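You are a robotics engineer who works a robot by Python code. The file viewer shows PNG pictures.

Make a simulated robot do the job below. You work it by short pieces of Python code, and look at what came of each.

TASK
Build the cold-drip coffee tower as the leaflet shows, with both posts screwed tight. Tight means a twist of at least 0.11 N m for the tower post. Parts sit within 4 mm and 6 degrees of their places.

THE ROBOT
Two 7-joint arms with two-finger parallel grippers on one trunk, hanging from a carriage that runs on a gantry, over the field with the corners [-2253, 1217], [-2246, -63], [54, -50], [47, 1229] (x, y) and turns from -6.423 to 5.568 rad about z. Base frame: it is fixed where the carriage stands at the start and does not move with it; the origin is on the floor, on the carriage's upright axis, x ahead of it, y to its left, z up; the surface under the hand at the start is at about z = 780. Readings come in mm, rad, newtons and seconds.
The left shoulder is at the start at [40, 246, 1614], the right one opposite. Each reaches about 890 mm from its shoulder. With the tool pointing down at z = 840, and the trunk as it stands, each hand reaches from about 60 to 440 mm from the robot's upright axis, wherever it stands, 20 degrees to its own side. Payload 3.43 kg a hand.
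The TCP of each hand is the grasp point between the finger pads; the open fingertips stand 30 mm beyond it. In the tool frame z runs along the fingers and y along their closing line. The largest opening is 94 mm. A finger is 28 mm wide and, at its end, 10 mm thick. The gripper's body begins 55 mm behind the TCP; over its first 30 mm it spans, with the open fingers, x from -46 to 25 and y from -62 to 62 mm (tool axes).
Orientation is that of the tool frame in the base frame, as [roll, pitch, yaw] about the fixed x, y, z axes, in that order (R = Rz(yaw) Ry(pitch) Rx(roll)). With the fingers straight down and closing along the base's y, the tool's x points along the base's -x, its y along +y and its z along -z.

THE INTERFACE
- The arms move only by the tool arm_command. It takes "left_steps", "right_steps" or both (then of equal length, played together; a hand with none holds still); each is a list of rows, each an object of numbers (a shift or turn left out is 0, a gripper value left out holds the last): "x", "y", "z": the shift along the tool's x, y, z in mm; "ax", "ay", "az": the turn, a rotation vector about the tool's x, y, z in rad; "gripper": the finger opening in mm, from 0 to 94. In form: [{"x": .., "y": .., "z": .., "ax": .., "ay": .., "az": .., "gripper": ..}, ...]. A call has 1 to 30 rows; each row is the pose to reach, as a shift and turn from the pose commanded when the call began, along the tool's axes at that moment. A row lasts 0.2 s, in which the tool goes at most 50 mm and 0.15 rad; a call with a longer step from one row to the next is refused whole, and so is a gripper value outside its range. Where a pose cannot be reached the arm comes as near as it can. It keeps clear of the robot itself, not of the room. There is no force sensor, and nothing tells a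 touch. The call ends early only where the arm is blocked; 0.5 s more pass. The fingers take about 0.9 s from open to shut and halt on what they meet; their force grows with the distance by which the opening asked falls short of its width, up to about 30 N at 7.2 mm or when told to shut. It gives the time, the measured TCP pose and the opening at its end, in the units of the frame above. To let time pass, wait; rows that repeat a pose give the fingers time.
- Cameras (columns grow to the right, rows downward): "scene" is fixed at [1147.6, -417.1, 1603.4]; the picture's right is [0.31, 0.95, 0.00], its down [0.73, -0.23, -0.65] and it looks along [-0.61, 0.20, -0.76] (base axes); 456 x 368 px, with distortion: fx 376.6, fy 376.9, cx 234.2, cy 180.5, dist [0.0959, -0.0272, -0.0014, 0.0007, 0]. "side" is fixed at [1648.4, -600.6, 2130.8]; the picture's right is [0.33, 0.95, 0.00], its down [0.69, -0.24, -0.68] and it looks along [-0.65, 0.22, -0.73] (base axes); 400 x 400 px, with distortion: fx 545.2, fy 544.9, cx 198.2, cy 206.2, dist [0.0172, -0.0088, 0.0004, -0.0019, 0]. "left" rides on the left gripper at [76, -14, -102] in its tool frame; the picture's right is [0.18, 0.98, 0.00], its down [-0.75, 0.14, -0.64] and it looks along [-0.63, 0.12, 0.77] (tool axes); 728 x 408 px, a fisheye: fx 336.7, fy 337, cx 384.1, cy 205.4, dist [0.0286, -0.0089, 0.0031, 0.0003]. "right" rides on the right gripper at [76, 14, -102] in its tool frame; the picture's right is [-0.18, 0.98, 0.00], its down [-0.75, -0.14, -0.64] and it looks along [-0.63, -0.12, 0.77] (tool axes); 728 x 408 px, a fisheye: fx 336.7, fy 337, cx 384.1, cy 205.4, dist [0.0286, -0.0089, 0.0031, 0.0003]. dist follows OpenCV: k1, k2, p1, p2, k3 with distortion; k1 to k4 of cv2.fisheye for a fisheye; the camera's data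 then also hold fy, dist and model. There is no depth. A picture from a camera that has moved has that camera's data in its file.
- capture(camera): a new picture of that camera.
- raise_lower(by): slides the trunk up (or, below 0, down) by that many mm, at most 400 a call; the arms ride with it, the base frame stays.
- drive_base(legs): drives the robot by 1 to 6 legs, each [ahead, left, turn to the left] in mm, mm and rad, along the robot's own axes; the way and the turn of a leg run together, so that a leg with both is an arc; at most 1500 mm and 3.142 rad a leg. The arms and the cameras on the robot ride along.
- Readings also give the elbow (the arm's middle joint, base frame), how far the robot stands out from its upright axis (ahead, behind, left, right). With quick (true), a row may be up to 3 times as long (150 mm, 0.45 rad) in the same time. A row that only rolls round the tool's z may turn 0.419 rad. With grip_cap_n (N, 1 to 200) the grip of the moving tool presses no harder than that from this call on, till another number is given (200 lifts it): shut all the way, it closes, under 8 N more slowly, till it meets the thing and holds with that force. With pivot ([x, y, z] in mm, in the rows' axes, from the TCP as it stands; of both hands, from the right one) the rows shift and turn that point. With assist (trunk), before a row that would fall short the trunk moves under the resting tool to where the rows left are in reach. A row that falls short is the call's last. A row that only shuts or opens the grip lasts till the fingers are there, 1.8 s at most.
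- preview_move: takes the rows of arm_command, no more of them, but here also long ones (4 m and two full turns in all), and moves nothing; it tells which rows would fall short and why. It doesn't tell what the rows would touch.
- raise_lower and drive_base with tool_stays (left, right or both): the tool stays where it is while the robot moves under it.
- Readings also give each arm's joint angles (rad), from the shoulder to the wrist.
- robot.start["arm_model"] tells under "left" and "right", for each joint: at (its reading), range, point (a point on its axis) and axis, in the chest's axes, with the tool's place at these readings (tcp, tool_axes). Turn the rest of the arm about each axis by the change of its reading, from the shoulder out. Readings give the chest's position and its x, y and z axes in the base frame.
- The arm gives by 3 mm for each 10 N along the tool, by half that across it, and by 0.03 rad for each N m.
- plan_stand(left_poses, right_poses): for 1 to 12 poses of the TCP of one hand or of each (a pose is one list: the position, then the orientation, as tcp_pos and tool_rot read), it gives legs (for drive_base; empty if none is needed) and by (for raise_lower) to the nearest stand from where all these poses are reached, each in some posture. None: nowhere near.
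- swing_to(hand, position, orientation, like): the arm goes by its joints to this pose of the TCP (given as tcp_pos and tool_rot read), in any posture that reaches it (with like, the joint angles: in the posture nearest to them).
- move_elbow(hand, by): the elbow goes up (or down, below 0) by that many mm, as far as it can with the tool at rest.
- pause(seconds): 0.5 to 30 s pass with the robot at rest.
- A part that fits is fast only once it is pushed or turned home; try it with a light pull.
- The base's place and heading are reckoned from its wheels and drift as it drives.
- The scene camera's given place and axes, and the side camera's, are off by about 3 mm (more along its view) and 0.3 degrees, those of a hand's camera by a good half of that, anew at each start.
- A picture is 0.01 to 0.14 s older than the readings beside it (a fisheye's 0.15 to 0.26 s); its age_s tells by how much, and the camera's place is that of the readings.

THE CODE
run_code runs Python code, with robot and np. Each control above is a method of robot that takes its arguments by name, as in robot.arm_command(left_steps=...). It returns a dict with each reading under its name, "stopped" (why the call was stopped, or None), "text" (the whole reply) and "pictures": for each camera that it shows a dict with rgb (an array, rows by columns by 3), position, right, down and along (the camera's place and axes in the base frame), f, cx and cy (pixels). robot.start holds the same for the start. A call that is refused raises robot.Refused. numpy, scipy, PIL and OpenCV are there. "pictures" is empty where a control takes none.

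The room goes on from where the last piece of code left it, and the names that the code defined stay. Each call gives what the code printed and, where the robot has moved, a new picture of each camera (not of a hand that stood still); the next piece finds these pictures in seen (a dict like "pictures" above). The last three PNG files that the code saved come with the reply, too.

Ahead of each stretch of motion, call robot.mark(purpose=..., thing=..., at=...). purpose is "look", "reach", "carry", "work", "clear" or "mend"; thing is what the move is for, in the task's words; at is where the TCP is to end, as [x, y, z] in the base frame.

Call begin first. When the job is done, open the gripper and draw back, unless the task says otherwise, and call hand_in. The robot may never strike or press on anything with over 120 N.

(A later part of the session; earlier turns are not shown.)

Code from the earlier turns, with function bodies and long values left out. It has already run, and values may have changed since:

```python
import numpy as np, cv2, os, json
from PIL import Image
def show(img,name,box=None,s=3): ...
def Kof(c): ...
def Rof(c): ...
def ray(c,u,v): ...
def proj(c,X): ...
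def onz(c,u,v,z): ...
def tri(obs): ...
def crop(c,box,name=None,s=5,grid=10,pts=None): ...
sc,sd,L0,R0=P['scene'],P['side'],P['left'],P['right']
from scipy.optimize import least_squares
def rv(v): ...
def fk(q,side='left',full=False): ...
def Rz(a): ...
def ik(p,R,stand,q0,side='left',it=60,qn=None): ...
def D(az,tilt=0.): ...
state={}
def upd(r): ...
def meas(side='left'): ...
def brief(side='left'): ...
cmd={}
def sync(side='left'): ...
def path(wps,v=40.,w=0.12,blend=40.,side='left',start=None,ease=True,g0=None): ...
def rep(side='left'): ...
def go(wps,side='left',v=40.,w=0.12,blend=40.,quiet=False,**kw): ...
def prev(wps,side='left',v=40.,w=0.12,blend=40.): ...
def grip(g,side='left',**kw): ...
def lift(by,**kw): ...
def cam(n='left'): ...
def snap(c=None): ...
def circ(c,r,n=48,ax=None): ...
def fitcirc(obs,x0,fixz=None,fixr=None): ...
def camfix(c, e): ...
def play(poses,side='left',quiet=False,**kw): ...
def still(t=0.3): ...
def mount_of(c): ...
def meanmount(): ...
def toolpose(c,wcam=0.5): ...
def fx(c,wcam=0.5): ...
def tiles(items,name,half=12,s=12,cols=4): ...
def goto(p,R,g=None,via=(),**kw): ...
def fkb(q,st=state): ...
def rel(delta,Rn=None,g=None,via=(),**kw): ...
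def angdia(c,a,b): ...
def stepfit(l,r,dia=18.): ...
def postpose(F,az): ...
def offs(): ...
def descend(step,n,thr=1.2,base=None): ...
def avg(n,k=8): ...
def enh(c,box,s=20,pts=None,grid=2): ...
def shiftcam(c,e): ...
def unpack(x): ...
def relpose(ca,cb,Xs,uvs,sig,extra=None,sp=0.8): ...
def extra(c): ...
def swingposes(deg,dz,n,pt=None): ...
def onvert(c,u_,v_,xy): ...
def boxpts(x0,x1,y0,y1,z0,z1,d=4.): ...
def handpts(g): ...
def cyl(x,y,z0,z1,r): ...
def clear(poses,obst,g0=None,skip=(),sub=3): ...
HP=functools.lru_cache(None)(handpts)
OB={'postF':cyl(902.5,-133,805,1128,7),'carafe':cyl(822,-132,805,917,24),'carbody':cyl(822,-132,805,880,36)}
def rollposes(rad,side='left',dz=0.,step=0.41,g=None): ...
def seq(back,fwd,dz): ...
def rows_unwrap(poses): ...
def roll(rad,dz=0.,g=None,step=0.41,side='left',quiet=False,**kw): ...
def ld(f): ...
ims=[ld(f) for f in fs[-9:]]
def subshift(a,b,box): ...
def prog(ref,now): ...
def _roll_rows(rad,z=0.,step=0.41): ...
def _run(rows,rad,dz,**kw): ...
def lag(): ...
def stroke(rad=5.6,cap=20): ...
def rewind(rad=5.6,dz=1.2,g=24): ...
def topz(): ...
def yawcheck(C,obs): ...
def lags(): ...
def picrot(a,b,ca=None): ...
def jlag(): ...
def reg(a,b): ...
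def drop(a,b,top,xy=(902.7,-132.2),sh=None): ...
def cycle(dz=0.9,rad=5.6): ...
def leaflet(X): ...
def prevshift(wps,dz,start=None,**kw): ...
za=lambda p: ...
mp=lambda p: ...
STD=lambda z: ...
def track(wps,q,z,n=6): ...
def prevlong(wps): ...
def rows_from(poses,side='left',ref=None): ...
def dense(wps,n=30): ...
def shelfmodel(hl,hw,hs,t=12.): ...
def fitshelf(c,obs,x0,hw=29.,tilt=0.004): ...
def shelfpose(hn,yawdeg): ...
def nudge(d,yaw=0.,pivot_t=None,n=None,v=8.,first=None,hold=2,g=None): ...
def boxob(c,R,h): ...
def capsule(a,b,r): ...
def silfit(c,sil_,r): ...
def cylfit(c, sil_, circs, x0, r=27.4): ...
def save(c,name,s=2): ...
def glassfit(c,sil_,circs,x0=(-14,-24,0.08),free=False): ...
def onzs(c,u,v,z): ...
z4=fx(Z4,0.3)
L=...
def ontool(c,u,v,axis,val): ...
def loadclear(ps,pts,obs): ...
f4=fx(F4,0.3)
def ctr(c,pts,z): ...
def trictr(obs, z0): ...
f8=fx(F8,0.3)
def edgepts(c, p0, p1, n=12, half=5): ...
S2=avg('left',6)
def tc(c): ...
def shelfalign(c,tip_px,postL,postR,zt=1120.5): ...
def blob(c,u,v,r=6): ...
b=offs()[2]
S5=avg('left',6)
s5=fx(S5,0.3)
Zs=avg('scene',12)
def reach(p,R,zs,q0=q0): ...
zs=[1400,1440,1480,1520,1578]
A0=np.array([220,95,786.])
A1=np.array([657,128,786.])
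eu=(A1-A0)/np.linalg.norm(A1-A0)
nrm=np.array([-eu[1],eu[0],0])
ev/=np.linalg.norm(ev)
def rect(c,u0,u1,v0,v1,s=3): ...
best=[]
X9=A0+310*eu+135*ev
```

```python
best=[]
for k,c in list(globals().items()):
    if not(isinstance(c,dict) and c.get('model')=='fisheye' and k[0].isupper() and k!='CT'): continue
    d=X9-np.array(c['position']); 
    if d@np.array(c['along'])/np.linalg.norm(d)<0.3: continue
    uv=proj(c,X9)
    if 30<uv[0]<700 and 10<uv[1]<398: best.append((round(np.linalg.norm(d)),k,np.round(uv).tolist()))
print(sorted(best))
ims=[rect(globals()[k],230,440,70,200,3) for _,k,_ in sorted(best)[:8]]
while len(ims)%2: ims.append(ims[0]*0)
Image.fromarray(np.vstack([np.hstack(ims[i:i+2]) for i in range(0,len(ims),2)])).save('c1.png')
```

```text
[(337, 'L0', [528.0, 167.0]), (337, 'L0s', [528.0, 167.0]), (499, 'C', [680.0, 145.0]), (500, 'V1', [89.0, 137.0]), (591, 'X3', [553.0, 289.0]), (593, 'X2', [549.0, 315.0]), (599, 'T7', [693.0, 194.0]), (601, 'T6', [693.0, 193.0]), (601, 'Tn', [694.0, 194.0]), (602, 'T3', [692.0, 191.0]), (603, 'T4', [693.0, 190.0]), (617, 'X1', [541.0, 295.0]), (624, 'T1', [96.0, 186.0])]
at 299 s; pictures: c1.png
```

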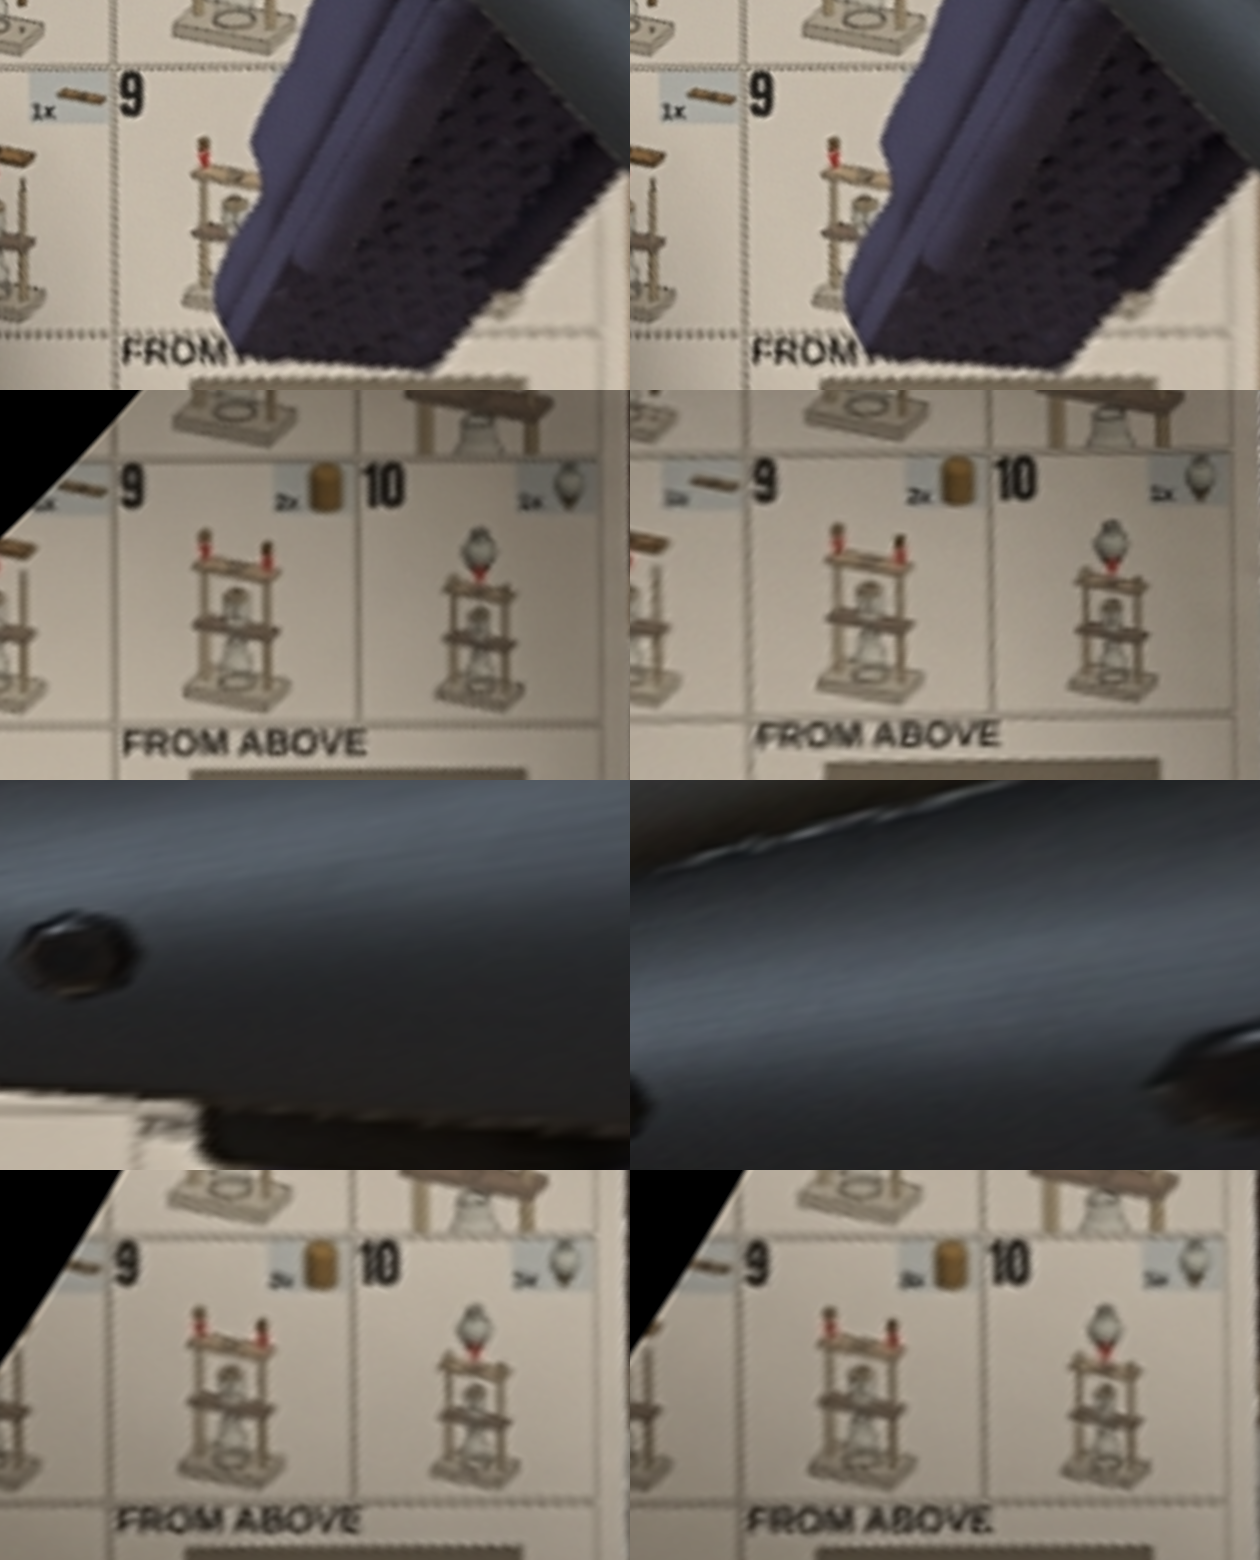

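```python
Rtw=Rz(np.radians(-1.9))
OB['lshelf']=boxob([822.8,-129.6,1100.5],Rtw,[99,29.5,6.5]); OB.pop('cradle',None)
print(STD(1500))
def armpts(q,z):
    x,y,h,zz=STD(z); pp,RR,pts,axs=fk(q,'left',True); return (Rz(h)@np.array(pts).T).T+[x,y,zz],(Rz(h)@np.array(axs).T).T
P7,A7=armpts(np.array(state['left_joint angles']),state['chest position'][2]); print(P7,A7,meas()[0])
def armclear(q,z,obs=('lshelf','shelf','postN','postF','globe','gneck','leaflet')):
    P7,A7=armpts(q,z); out={}
    segs={'fore':(P7[3],P7[4],42),'wrist':(P7[4],P7[5],56),'w2':(P7[5],P7[6],56)}
    for k,(a,b,r) in segs.items():
        W=a+np.linspace(0,1,25)[:,None]*(b-a)
        d=min((float(OB[n](W).min()-r),n) for n in obs if n in OB); out[k]=(round(d[0]),d[1])
    return out
def handclear(p,R,g,obs,skip=()):
    best=[]
    for k,X in HP(round(g)).items():
        W=np.array(p)+X@R.T
        for n in obs:
            if (k,n) not in skip: best.append((round(float(OB[n](W).min()),1),k,n))
    return sorted(best)[:3]
for p_,R_,z in [([755,-268,820],D(60),1410),([755,-268,820],D(150,-20),1480),([755,-268,820],D(165,-20),1480),([755,-268,820],D(180,-20),1470),([755,-268,820],D(180,-28),1480),([755,-268,920],D(180,-20),1470),([626,-298,820],D(88),1480),([626,-298,820],D(88),1495),([903,-132,1170],D(178,-20),1480),([903,-132,1140],D(178,-20),1480),([742,-127,1165],D(88),1495)]:
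    q,ep,er,el=ik(p_,R_,STD(z),np.array([0.6,0.8,-0.9,0.8,-0.9,-0.3,2.0 if R_[0,0]<-0.5 else 0.6]))
    print(p_,z,q.round(2),round(ep,1),armclear(q,z),handclear(p_,R_,36,[n for n in OB]))
```

```text
(48.6, -43, -1.146, 1500)
[[ 222.892   -8.063 1578.1  ]
 [ 289.404   22.023 1578.1  ]
 [ 382.698   46.008 1545.846]
 [ 607.288   71.622 1467.41 ]
 [ 809.26  -113.842 1390.654]
 [ 797.195 -126.752 1314.437]
 [ 797.467 -127.198 1259.44 ]] [[-0.911 -0.412  0.   ]
 [ 0.366 -0.81   0.458]
 [-0.919 -0.236  0.317]
 [-0.333  0.028 -0.943]
 [-0.696 -0.682  0.225]
 [-0.702  0.712 -0.009]
 [-0.005  0.008  1.   ]] [ 798.1 -128.5 1125.4]
[755, -268, 820] 1410 [ 1.02  0.6  -2.01  0.35 -0.8   0.45  0.67] 0.0 {'fore': (57, 'lshelf'), 'wrist': (68, 'shelf'), 'w2': (56, 'shelf')} [(4.1, 'cam', 'shelf'), (6.0, 'fing', 'table'), (19.8, 'cam', 'glass')]
[755, -268, 820] 1480 [ 0.55  0.65 -0.86  0.55 -0.51 -0.33  1.56] 0.0 {'fore': (16, 'lshelf'), 'wrist': (6, 'lshelf'), 'w2': (32, 'shelf')} [(3.0, 'fing', 'table'), (30.1, 'cam', 'gneck'), (38.7, 'fing', 'base')]
[755, -268, 820] 1480 [ 0.53  0.6  -0.7   0.52 -0.5  -0.49  1.67] 0.0 {'fore': (28, 'lshelf'), 'wrist': (18, 'lshelf'), 'w2': (46, 'shelf')} [(3.0, 'fing', 'table'), (33.4, 'cam', 'gneck'), (38.4, 'fing', 'base')]
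[755, -268, 820] 1470 [ 0.51  0.57 -0.53  0.55 -0.48 -0.69  1.77] 0.0 {'fore': (38, 'lshelf'), 'wrist': (29, 'lshelf'), 'w2': (58, 'shelf')} [(3.0, 'fing', 'table'), (40.5, 'fing', 'base'), (52.5, 'cam', 'gneck')]
[755, -268, 820] 1480 [ 0.45  0.55 -0.6   0.61 -0.27 -0.72  1.75] 0.0 {'fore': (65, 'lshelf'), 'wrist': (54, 'lshelf'), 'w2': (62, 'shelf')} [(2.9, 'fing', 'table'), (40.3, 'cam', 'globe'), (40.3, 'fing', 'base')]
[755, -268, 920] 1470 [ 0.33  0.7  -0.25  1.05 -0.8  -0.98  1.97] 0.0 {'fore': (27, 'lshelf'), 'wrist': (15, 'lshelf'), 'w2': (60, 'lshelf')} [(65.9, 'body', 'shelf'), (71.1, 'wrist', 'lshelf'), (76.7, 'fing', 'shelf')]
[626, -298, 820] 1480 [ 0.63  0.56 -0.9   0.6  -0.93 -0.42  0.73] 0.0 {'fore': (89, 'lshelf'), 'wrist': (85, 'lshelf'), 'w2': (51, 'gneck')} [(6.0, 'fing', 'table'), (9.5, 'cam', 'gneck'), (15.5, 'fing', 'trayrim')]
[626, -298, 820] 1495 [ 0.65  0.49 -0.87  0.45 -0.88 -0.41  0.63] 0.0 {'fore': (94, 'lshelf'), 'wrist': (86, 'lshelf'), 'w2': (51, 'gneck')} [(6.0, 'fing', 'table'), (9.5, 'cam', 'gneck'), (15.5, 'fing', 'trayrim')]
[903, -132, 1170] 1480 [ 0.83  1.37 -0.81  1.12 -1.29 -0.38  2.31] 0.0 {'fore': (267, 'postF'), 'wrist': (178, 'postF'), 'w2': (123, 'postF')} [(18.6, 'fing', 'postF'), (30.0, 'fing', 'lshelf'), (97.6, 'body', 'postF')]
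[903, -132, 1140] 1480 [ 0.71  1.33 -0.71  1.09 -1.23 -0.4   2.27] 0.0 {'fore': (237, 'postF'), 'wrist': (149, 'postF'), 'w2': (94, 'postF')} [(0.0, 'fing', 'lshelf'), (10.8, 'fing', 'postF'), (69.4, 'body', 'postF')]
[742, -127, 1165] 1495 [ 0.73  1.52 -0.89  1.58 -1.42 -0.04  1.16] 0.0 {'fore': (269, 'postN'), 'wrist': (177, 'postN'), 'w2': (122, 'postN')} [(17.0, 'fing', 'postN'), (28.0, 'fing', 'lshelf'), (90.8, 'fing', 'glass')]
at 299 s; pictures: none, as the robot has not moved
```

```python
def trackclear(ps,q,z,every=1,obs=None):
    pp,RR=cmd['left']; worst={}; 
    for i,(p_,R_,g_) in enumerate(ps):
        q,ep,er,el=ik(p_,R_,STD(z),q,it=9)
        for k,(d,n) in armclear(q,z).items():
            if d<worst.get(k,(1e9,))[0]: worst[k]=(d,n,i)
    print('end q',q.round(2),'err',round(ep,1),worst); return q
print('cap2',tri([(sc,244.2,266.3),(f8,316,126.5),(f4,318,121),(z4,317.5,121.5)]),'cap1',tri([(sc,216.3,225.8),(f8,228.5,137.5),(f4,233,132)]))
Rc2=D(192,-25)
p,R=cmd['left']
w=[(p+[0,0,42],R,72),([790,-200,1165],D(180,-5),50),([762,-285,1090],D(188,-18),36),([756,-271,965],Rc2,36)]
ps=path(w,v=42,blend=25); clear(ps,OB,g0=72); q=trackclear(ps,np.array(state['left_joint angles']),1578); prev(w)
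ps2=path([([756,-271,820],Rc2,36)],start=(np.array([756,-271,865.]),Rc2),v=10); q=trackclear(ps2,q,1478)
for d3 in (-0.6,-0.3,0.3):
    qq=q.copy(); qq[2]+=d3; qq[4]-=d3*0.5; qq,ep,_,el=ik([756,-271,820],Rc2,STD(1478),qq,it=8); print(qq.round(2),round(ep,1),el.round(),armclear(qq,1478))
print(handclear([756,-271,820],Rc2,36,list(OB)))
```

```text
cap2 (array([ 753.767, -268.042,  798.533]), [3.3, 2.6, 1.0, 1.1]) cap1 (array([ 625.665, -298.393,  798.285]), [3.0, 2.9, 0.5])
{('fing', 'lshelf'): (5.9, 0), ('fing', 'postN'): (34.4, 2), ('fing', 'glass'): (53.1, 0), ('body', 'postN'): (66.6, 0), ('body', 'lshelf'): (70.5, 8), ('fing', 'shelf'): (78.0, 9)}
end q [ 0.61  0.68 -0.89  0.71 -0.68 -0.75  2.4 ] err 0.0 {'fore': (101, 'lshelf', 9), 'wrist': (81, 'lshelf', 9), 'w2': (73, 'lshelf', 9)}
11 every row is in reach
end q [ 0.66  0.48 -0.82  0.31 -0.45 -0.63  2.11] err 0.0 {'fore': (52, 'lshelf', 0), 'wrist': (47, 'lshelf', 0), 'w2': (74, 'shelf', 2)}
[ 0.72  0.45 -0.96  0.2  -0.49 -0.54  2.21] 0.0 [ 493. -130. 1252.] {'fore': (76, 'lshelf'), 'wrist': (66, 'lshelf'), 'w2': (74, 'shelf')}
[ 0.7   0.47 -0.9   0.26 -0.48 -0.58  2.17] 0.0 [ 497. -121. 1250.] {'fore': (72, 'lshelf'), 'wrist': (63, 'lshelf'), 'w2': (74, 'shelf')}
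[ 0.63  0.49 -0.74  0.35 -0.41 -0.67  2.04] 0.0 [ 500. -104. 1242.] {'fore': (68, 'lshelf'), 'wrist': (59, 'lshelf'), 'w2': (74, 'shelf')}
[(2.9, 'fing', 'table'), (43.0, 'fing', 'base'), (66.7, 'cam', 'globe')]
at 299 s; pictures: scene, side
```

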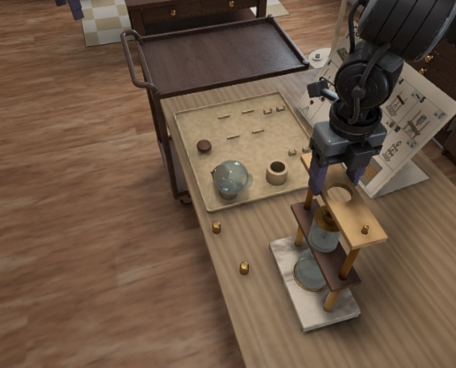

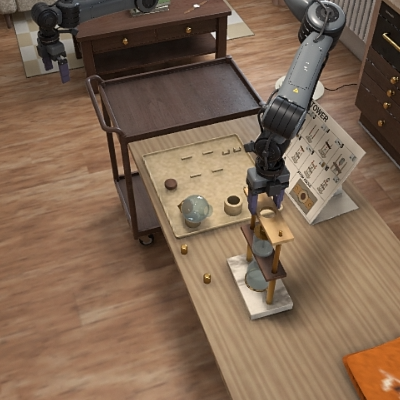

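```python
p,R=cmd['left']
robot.mark(purpose='clear',thing='light shelf',at=[797,-129,1167])
play([(p+[0,0,2],R,None),(p+[0,0,2.5],R,70),(p+[0,0,2.5],R,70)])
assert state['left_gripper_width']>66
cap2=np.array([754.5,-268.5]); off=(Rc2@[0,0,22])[:2]; T2xy=cap2-off; print(T2xy)
robot.mark(purpose='reach',thing='brass cap',at=[T2xy[0],T2xy[1],818])
w=[(p+[0,0,44],R,70),([790,-200,1167],D(180,-5),50),([757,-285,1090],D(188,-18),36),([T2xy[0],T2xy[1]-1.5,968],Rc2,36)]
ps=path(w,v=42,blend=20)
t=robot.preview_move(left_steps=rows_from(ps))['text']; print(t); assert 'every row' in t
play(ps)
q=np.array(state['left_joint angles'])
for dz in (0,-40,-80,-115): print(dz,armclear(q,state['chest position'][2]+dz))
```

```text
t 300.0 tcp [ 796.4 -128.6 1126.6] meas-cmd [-0.57  0.7   0.2 ] rot err mrad [-6.758 -4.774 -1.448] grip 70.5 q [0.475, 1.21, -0.613, 1.063, -1.309, -0.225, 2.335] chest z 1578.0
[ 745.406 -270.433]
every row is in reach
t 302.5 tcp [ 747.3 -277.5  970.1] meas-cmd [ 1.894 -5.567  2.1  ] rot err mrad [-4.179 -4.651  2.78 ] grip 35.8 q [0.642, 0.7, -0.972, 0.754, -0.721, -0.737, 2.517] chest z 1576.2
0 {'fore': (111, 'lshelf'), 'wrist': (91, 'lshelf'), 'w2': (79, 'lshelf')}
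-40 {'fore': (87, 'lshelf'), 'wrist': (73, 'lshelf'), 'w2': (85, 'lshelf')}
-80 {'fore': (67, 'lshelf'), 'wrist': (59, 'lshelf'), 'w2': (91, 'shelf')}
-115 {'fore': (56, 'lshelf'), 'wrist': (57, 'lshelf'), 'w2': (81, 'shelf')}
at 302 s; pictures: scene, left, side
```

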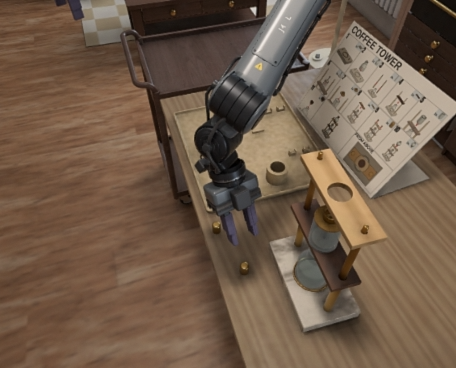

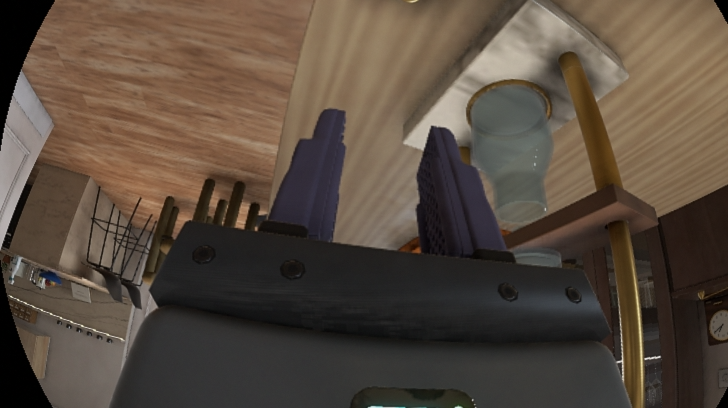

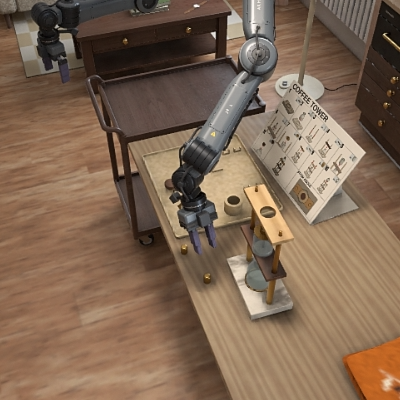

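```python
lift(-116)
K1=avg('left',6); k1=fx(K1,0.3); Zs=avg('scene',8)
save(K1,'z0.png',2); crop(K1,(330,40,450,170),'c1.png',s=8,grid=10); crop(Zs,(215,225,275,285),'c2.png',s=14,grid=10)
print(k1['P'],k1['position'])
```

```text
stopped None []
t 304.5 tcp [ 747.8 -274.9  853.1] meas-cmd [ 2.394 -2.967  1.1  ] rot err mrad [-4.179 -4.651  2.78 ] grip 35.8 q [0.653, 0.7, -1.004, 0.745, -0.721, -0.719, 2.534] chest z 1462.8
[ 747.225 -274.923  853.401] [ 641.008 -310.901  914.012]
at 304 s; pictures: scene, right, left, side, z0.png, c1.png, c2.png
```

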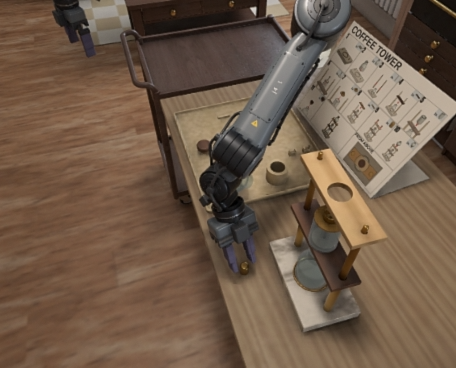

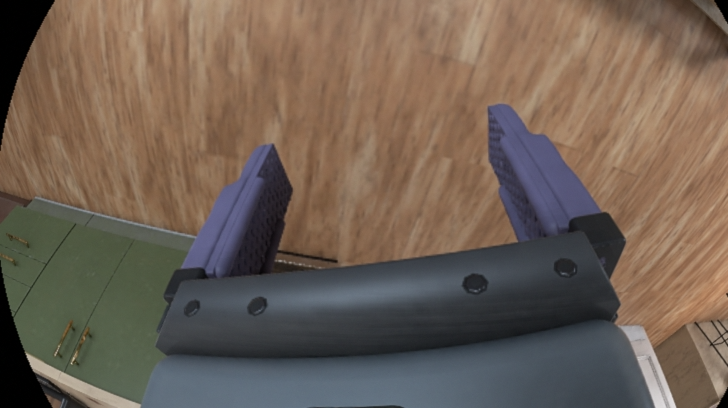

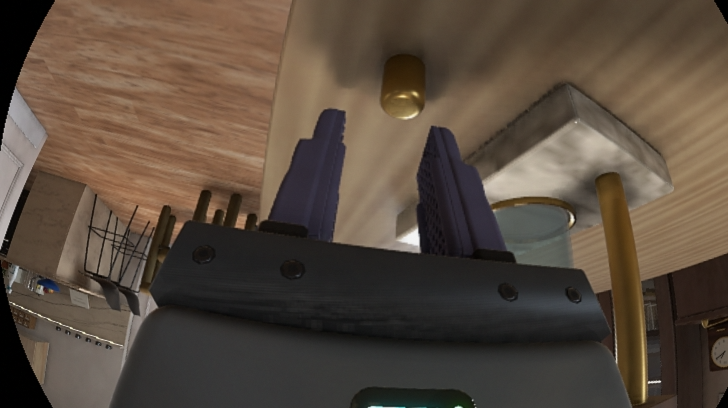

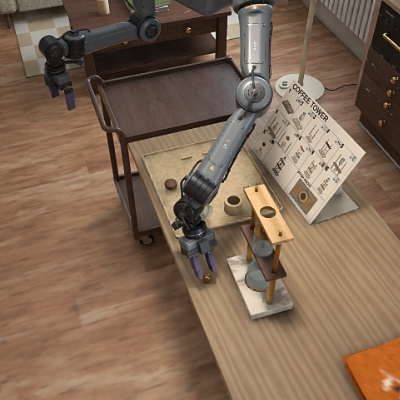

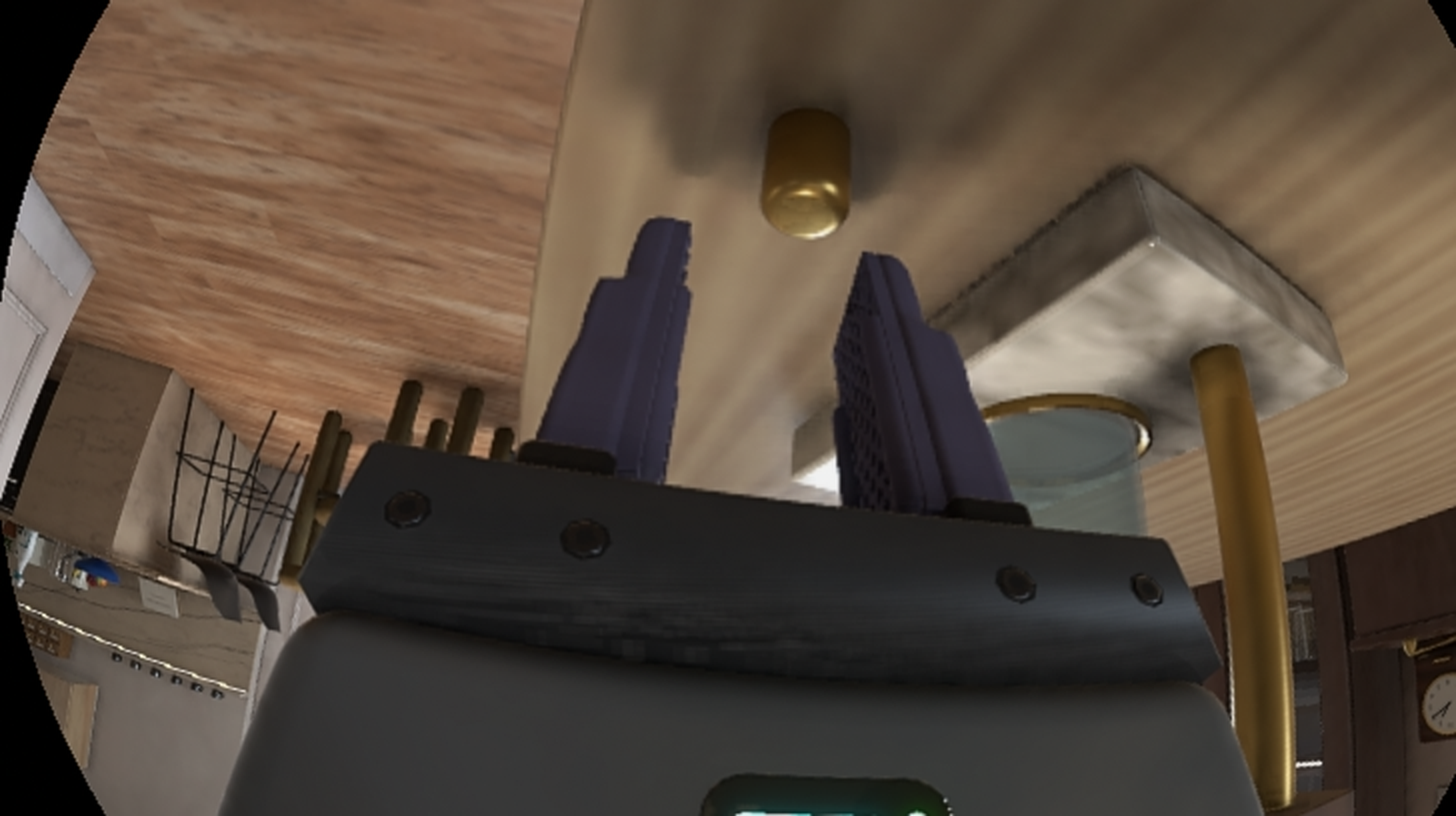

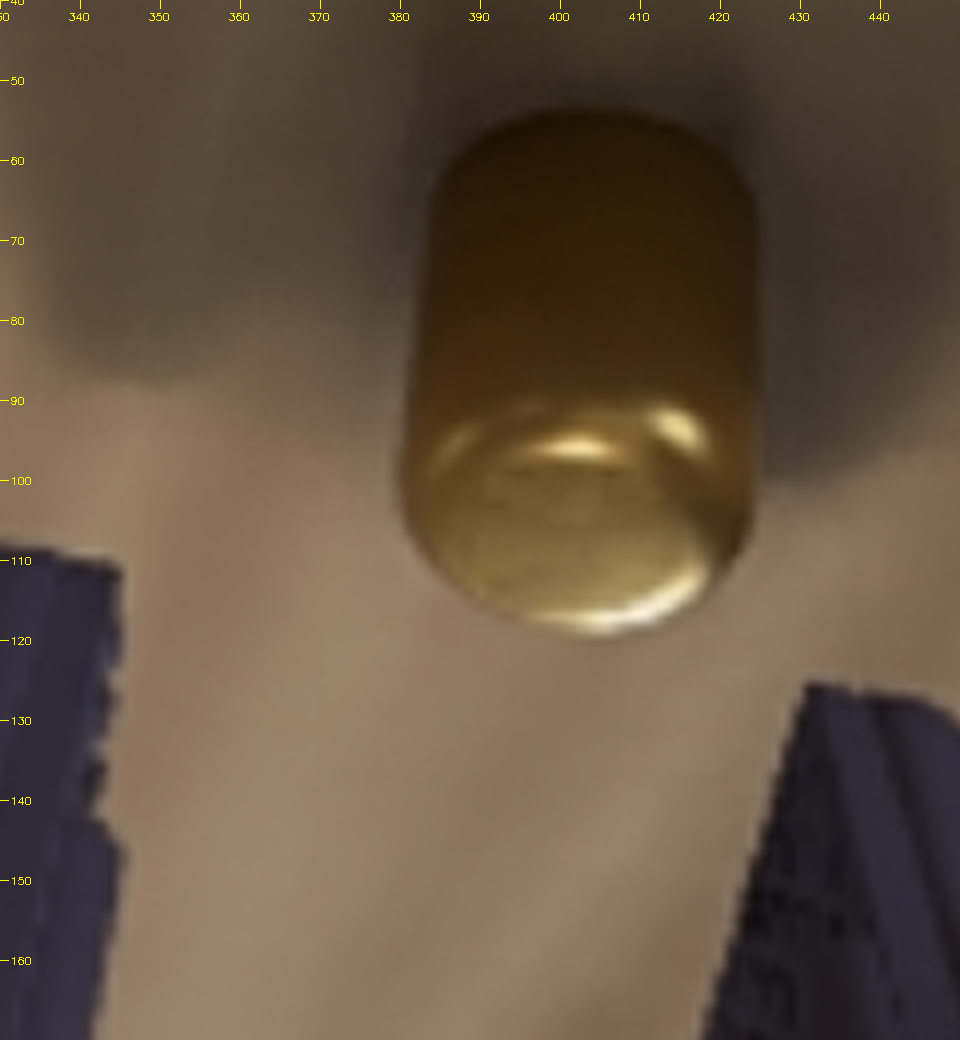

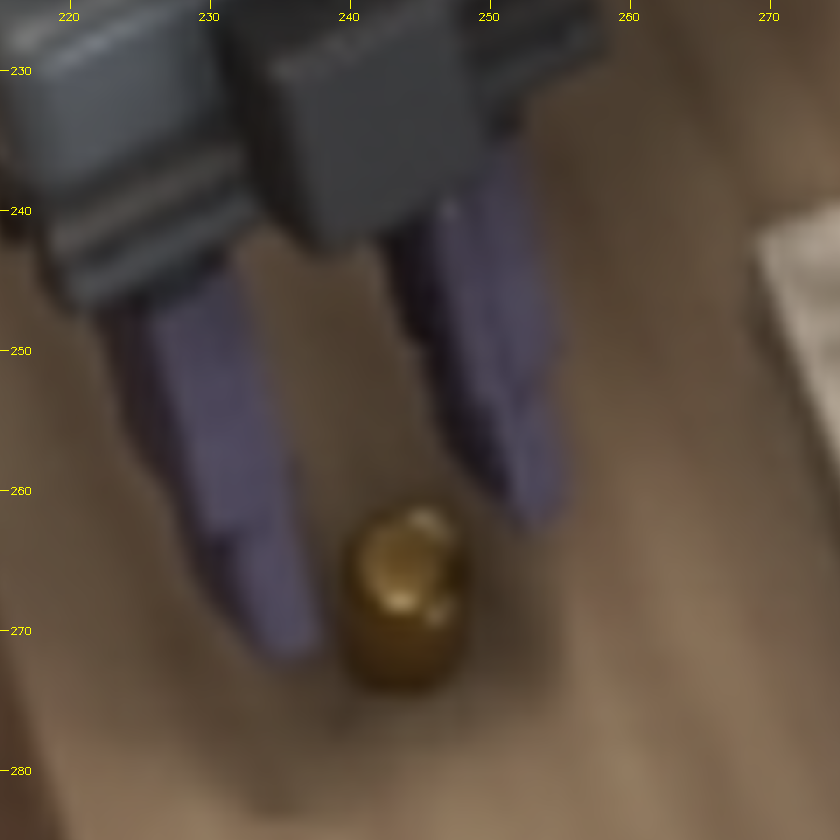

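```python
def capfit(c,sil_,base,z0=None,r=None,x0=(754,-268,782,10)):
    def f(x):
        zz=z0 if z0 is not None else x[2]; rr=r if r is not None else x[3]; out=[]
        for uv in sil_:
            o,d=ray(c,*uv); n=np.cross(d,[0,0,1.]); n/=np.linalg.norm(n); out.append(abs((np.array([x[0],x[1],0])-o)@n)-rr)
        for uv in base: out.append(np.hypot(*(onz(c,*uv,zz)[:2]-x[:2]))-rr)
        return out
    s=least_squares(f,x0); x=s.x.copy()
    if z0 is not None: x[2]=z0
    if r is not None: x[3]=r
    return x,np.round(s.fun,2)
silc=[(384,67),(382.2,80),(380.3,95),(424.3,67),(424.6,85),(424.8,100)]; basec=[(403,53.3),(390,57.7),(417,57.7)]
for z in (780,782,784):
    x,res=capfit(k1,silc,basec,z0=z); print(x,res,onvert(k1,403,106.5,x[:2]))
print(tri([(k1,403,106.5),(sc,244,265.3)]))
```

```text
[ 752.935 -267.624  780.      10.584] [-0.02  0.03  0.01 -0.27  0.04  0.28  0.21 -0.1  -0.18] [ 752.684 -266.984  806.383]
[ 751.265 -268.27   782.      10.426] [-0.02  0.03  0.01 -0.26  0.04  0.28  0.21 -0.1  -0.18] [ 751.017 -267.639  807.99 ]
[ 749.594 -268.915  784.      10.268] [-0.02  0.03  0.   -0.26  0.04  0.28  0.21 -0.1  -0.17] [ 749.35  -268.295  809.596]
(array([ 756.355, -266.445,  802.744]), [0.9, 0.9])
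at 304 s; pictures: none, as the robot has not moved
```

```python
def fingerpts(P_,R_,g):
    h=g/2; out=[]
    for s_ in (1,-1):
        for x in (-14,14):
            for y in (h,h+10): out.append([x,s_*y,30])
            out.append([x,s_*(h+15),3]); out.append([x,s_*(h+10),3])
    return P_+np.array(out)@R_.T
pts=proj(sc,fingerpts(k1['P'],k1['R'],35.8))
im=crop(Zs,(215,235,265,280),None,s=20,grid=5).astype(float); im=np.clip((im-20)*2.2,0,255).astype(np.uint8)
for p_ in pts: cv2.circle(im,(int((p_[0]-215)*20),int((p_[1]-235)*20)),4,(255,0,0),-1)
for x,y,z0_,z1_,col in [(751.3,-268.3,782,808,(0,255,0))]:
    for p_ in proj(sc,np.r_[circ([x,y,z0_],10.4,16),circ([x,y,z1_],8,16)]): cv2.circle(im,(int((p_[0]-215)*20),int((p_[1]-235)*20)),2,col,-1)
Image.fromarray(im).save('c1.png')
crop(K1,(470,70,690,260),'c2.png',s=5,grid=10,pts=proj(k1,np.r_[circ([742.5,-126.5,806.5],8.65,24),circ([742.5,-126.5,850],8.65,24)]))
print(onz(k1,568,83,782),onz(k1,577,120.5,806.5),onz(sc,269,242,806.5))
```

```text
[ 713.816 -188.836  782.   ] [ 715.739 -188.218  806.5  ] [ 718.346 -190.245  806.5  ]
at 304 s; pictures: c1.png, c2.png
```

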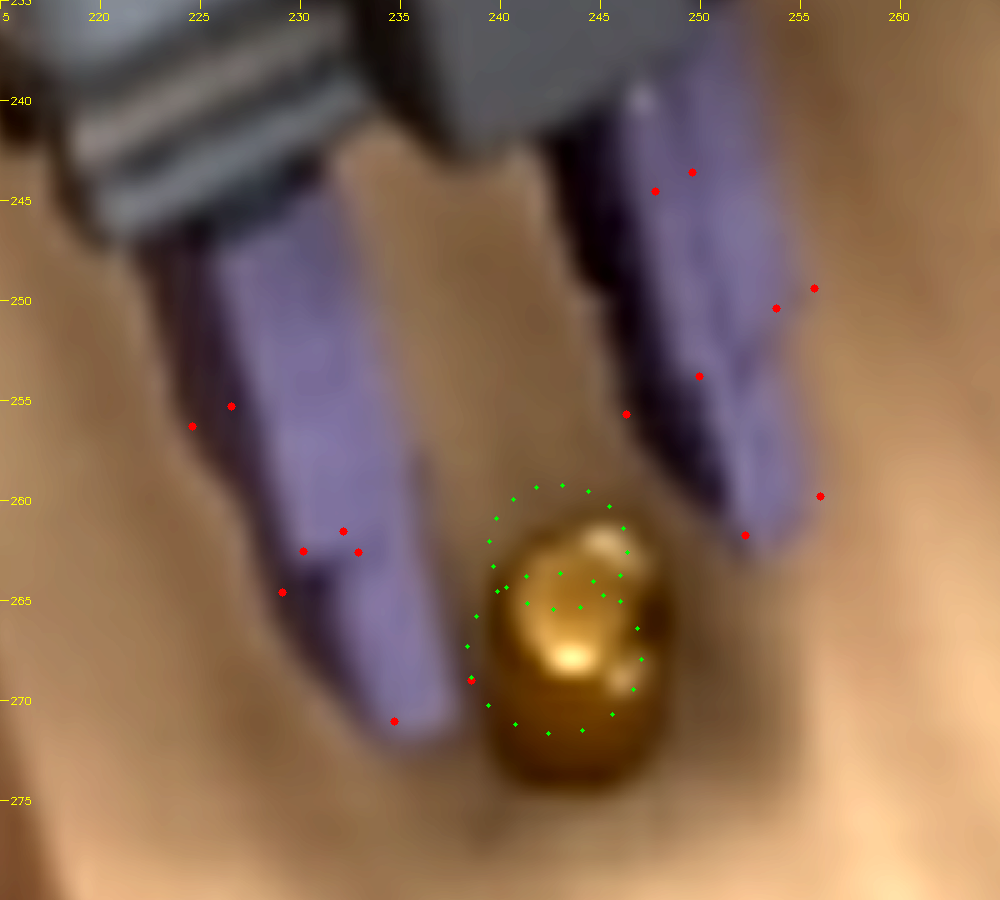

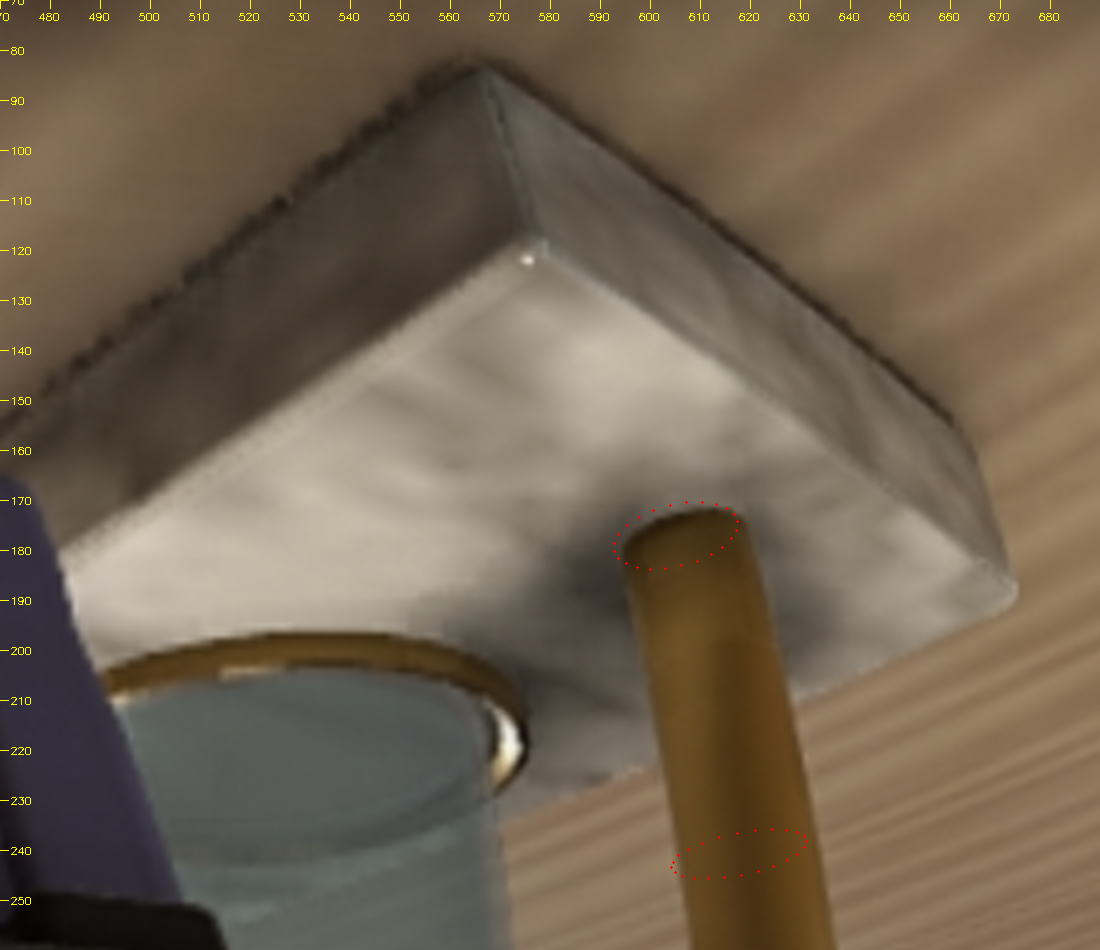

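```python
p,R=cmd['left']
ps=path([(p+[-3.3,5.0,-12],R,None),(p+[-3.3,5.0,-35],R,None)],v=11,blend=4); ps=ps+[ps[-1]]*2
t=robot.preview_move(left_steps=rows_from(ps))['text']; print(t); assert 'every row' in t
play(ps)
K2=avg('left',6); k2=fx(K2,0.3); Zs=avg('scene',8)
crop(K2,(310,70,460,210),'c1.png',s=7,grid=10,pts=proj(k2,np.r_[circ([753,-267.6,780.5],10.55,24),circ([753,-267.6,802],10.55,24)])); crop(Zs,(215,235,275,295),'c2.png',s=14,grid=10)
print(k2['P'],k2['position'],armclear(np.array(state['left_joint angles']),state['chest position'][2]))
```

```text
every row is in reach
t 306.0 tcp [ 744.8 -270.   818.7] meas-cmd [ 2.694 -3.067  1.7  ] rot err mrad [-4.179 -4.651  2.78 ] grip 35.8 q [0.651, 0.602, -1.026, 0.555, -0.602, -0.642, 2.436] chest z 1462.7
[ 744.282 -269.437  818.66 ] [ 638.209 -305.6    879.411] {'fore': (65, 'lshelf'), 'wrist': (62, 'lshelf'), 'w2': (72, 'gneck')}
at 306 s; pictures: scene, left, side, c1.png, c2.png
```

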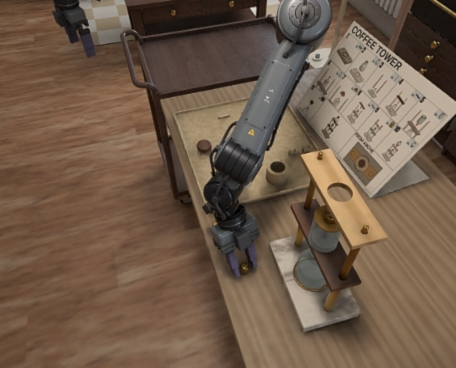

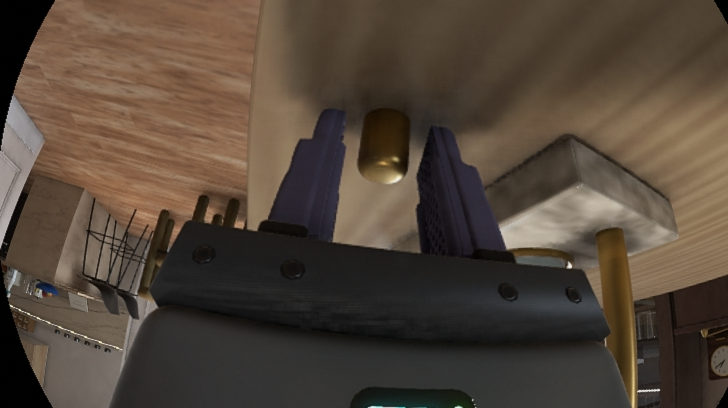

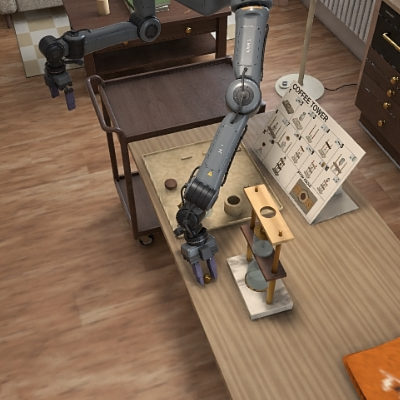

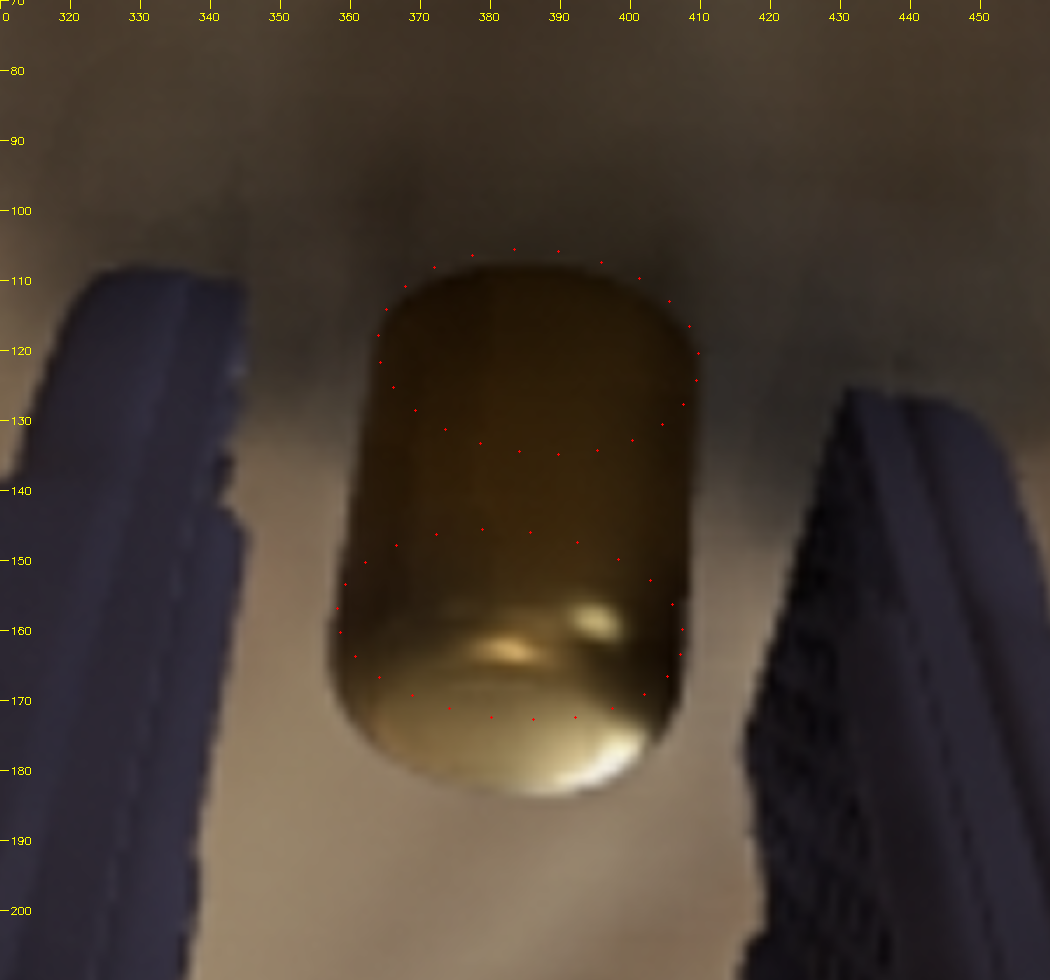

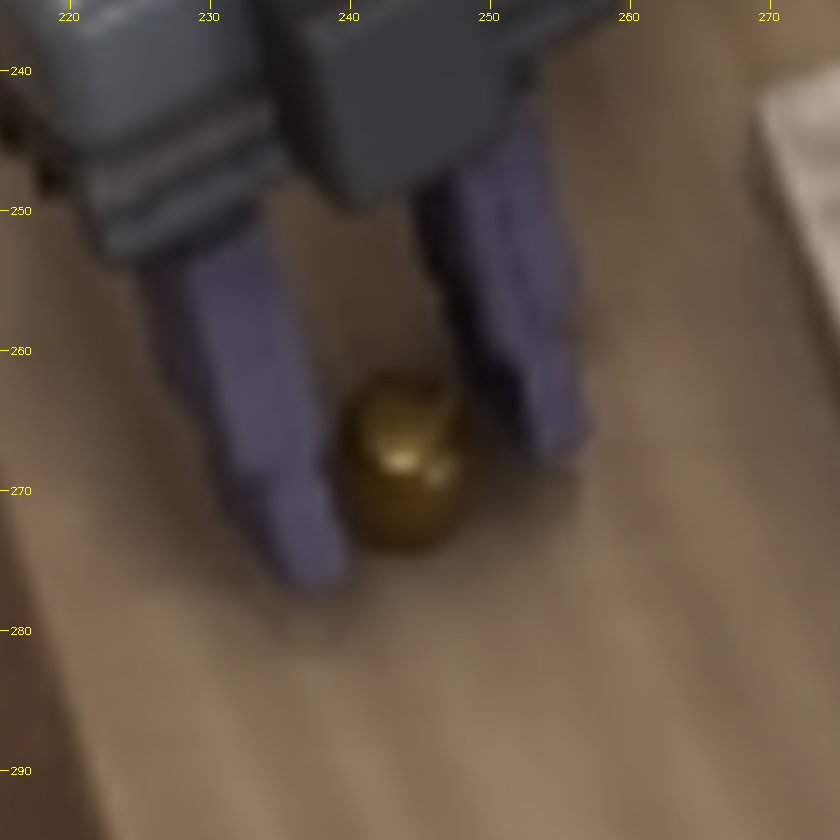

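```python
grip(0)
K3=avg('left',6); k3=fx(K3,0.3)
im=crop(K3,(335,85,440,200),None,s=9,grid=5).astype(float); im=np.clip(im*2.6,0,255).astype(np.uint8); Image.fromarray(im).save('c1.png')
sil2=[(363.5,123),(360.5,140),(357.3,160),(410,123),(409,145),(408,165)]; base2=[(386,107.3),(372,110.7),(401,111.5)]
for r in (10.2,10.5,10.8):
    x,res=capfit(k2,sil2,base2,r=r); print(x,res,'tool',k2['R'].T@(x[:3]-k2['P']),k2['R'].T@[0,0,1.],onvert(k2,382.5,172,x[:2]))
print(k3['P'])
```

```text
t 307.0 tcp [ 744.9 -270.   818.7] meas-cmd [ 2.794 -3.067  1.7  ] rot err mrad [-4.179 -4.651  2.78 ] grip 20.9 q [0.651, 0.602, -1.026, 0.555, -0.602, -0.642, 2.435] chest z 1462.7
[ 748.172 -269.069  785.821   10.2  ] [-0.12  0.07  0.16 -0.1  -0.01  0.05  0.18 -0.27  0.01] tool [10.499 -0.243 31.359] [-0.427 -0.007 -0.904] [ 748.088 -268.816  810.885]
[ 751.407 -267.994  783.068   10.5  ] [-0.12  0.07  0.17 -0.1  -0.01  0.05  0.19 -0.27  0.01] tool [ 8.608  0.147 35.292] [-0.427 -0.007 -0.904] [ 751.32  -267.734  808.87 ]
[ 754.641 -266.92   780.315   10.8  ] [-0.12  0.07  0.17 -0.1  -0.01  0.05  0.19 -0.28  0.01] tool [ 6.717  0.536 39.224] [-0.427 -0.007 -0.904] [ 754.551 -266.653  806.854]
[ 744.394 -269.419  818.691]
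at 307 s; pictures: scene, left, side, c1.png
```

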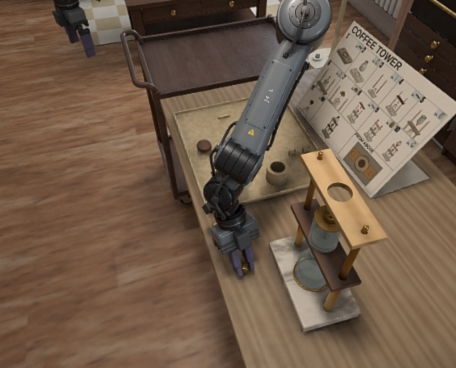

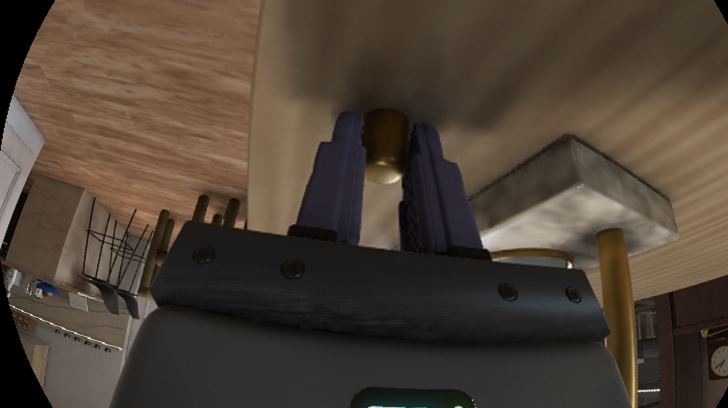

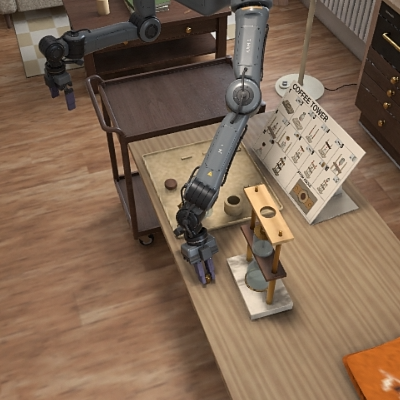

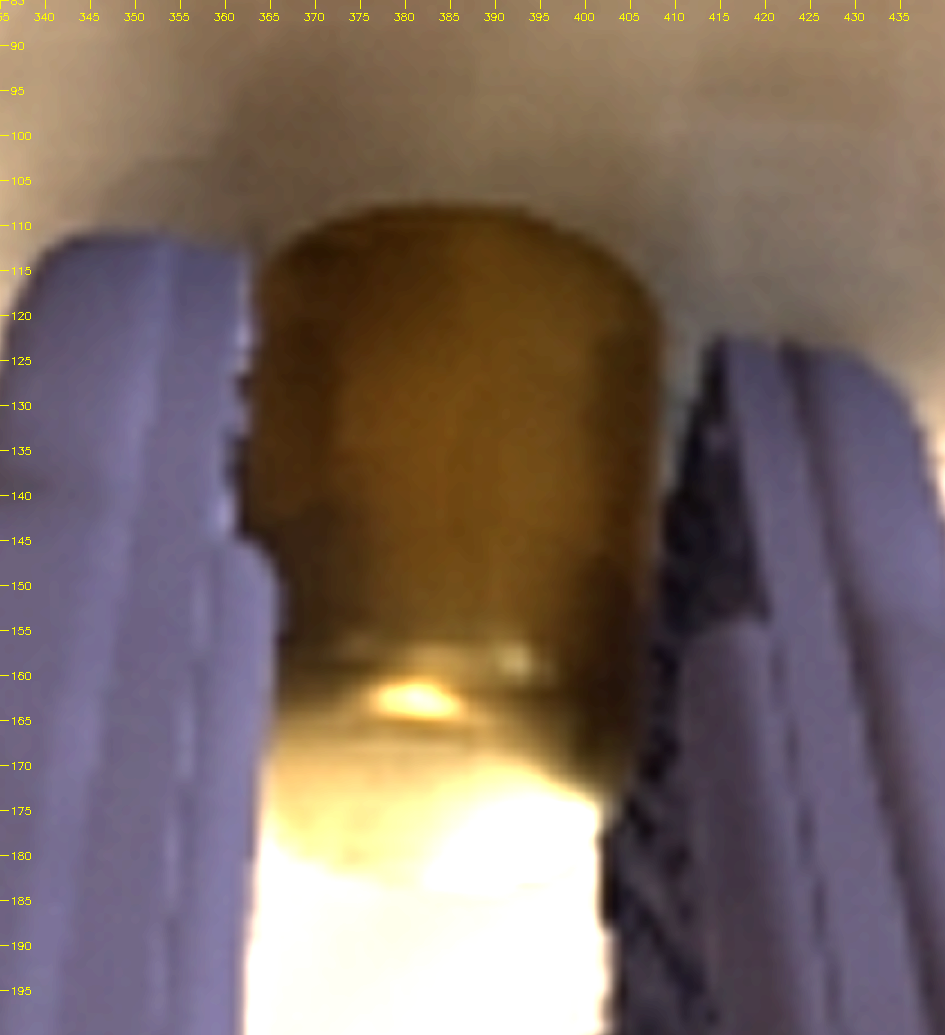

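```python
capT=np.array([8.2,0,36.3])
Rp=D(180,-25)
tipF=np.array([903.3,-132.3,1120.5])
Ph=tipF+[0,0,9]-Rp@capT; print(Ph)
p,R=cmd['left']
w=[(p+[0,-3,50],R,None),([775,-290,980],D(190,-25),None),([865,-255,1160],D(183,-25),None),([Ph[0]-3,-165,1190],Rp,None),([Ph[0],Ph[1],1183],Rp,None),(Ph,Rp,None)]
ps=path(w,v=40,blend=22); ps=ps+[ps[-1]]*2
clear(ps,OB); q=trackclear(ps,np.array(state['left_joint angles']),state['chest position'][2])
print(robot.preview_move(left_steps=rows_from(ps+[(Ph-[0,0,26],Rp,None)]))['text'])
```

```text
[ 895.391 -132.3   1165.864]
{('fing', 'table'): (5.1, 0), ('fing', 'postF'): (12.2, 16), ('fing', 'lshelf'): (25.8, 16), ('fing', 'base'): (47.5, 0), ('cam', 'globe'): (54.9, 0), ('body', 'shelf'): (66.9, 1)}
end q [ 0.54  1.39 -0.48  1.26 -1.3  -0.51  2.4 ] err 0.0 {'fore': (53, 'lshelf', 1), 'wrist': (52, 'lshelf', 1), 'w2': (74, 'shelf', 0)}
every row is in reach
at 307 s; pictures: scene, side
```

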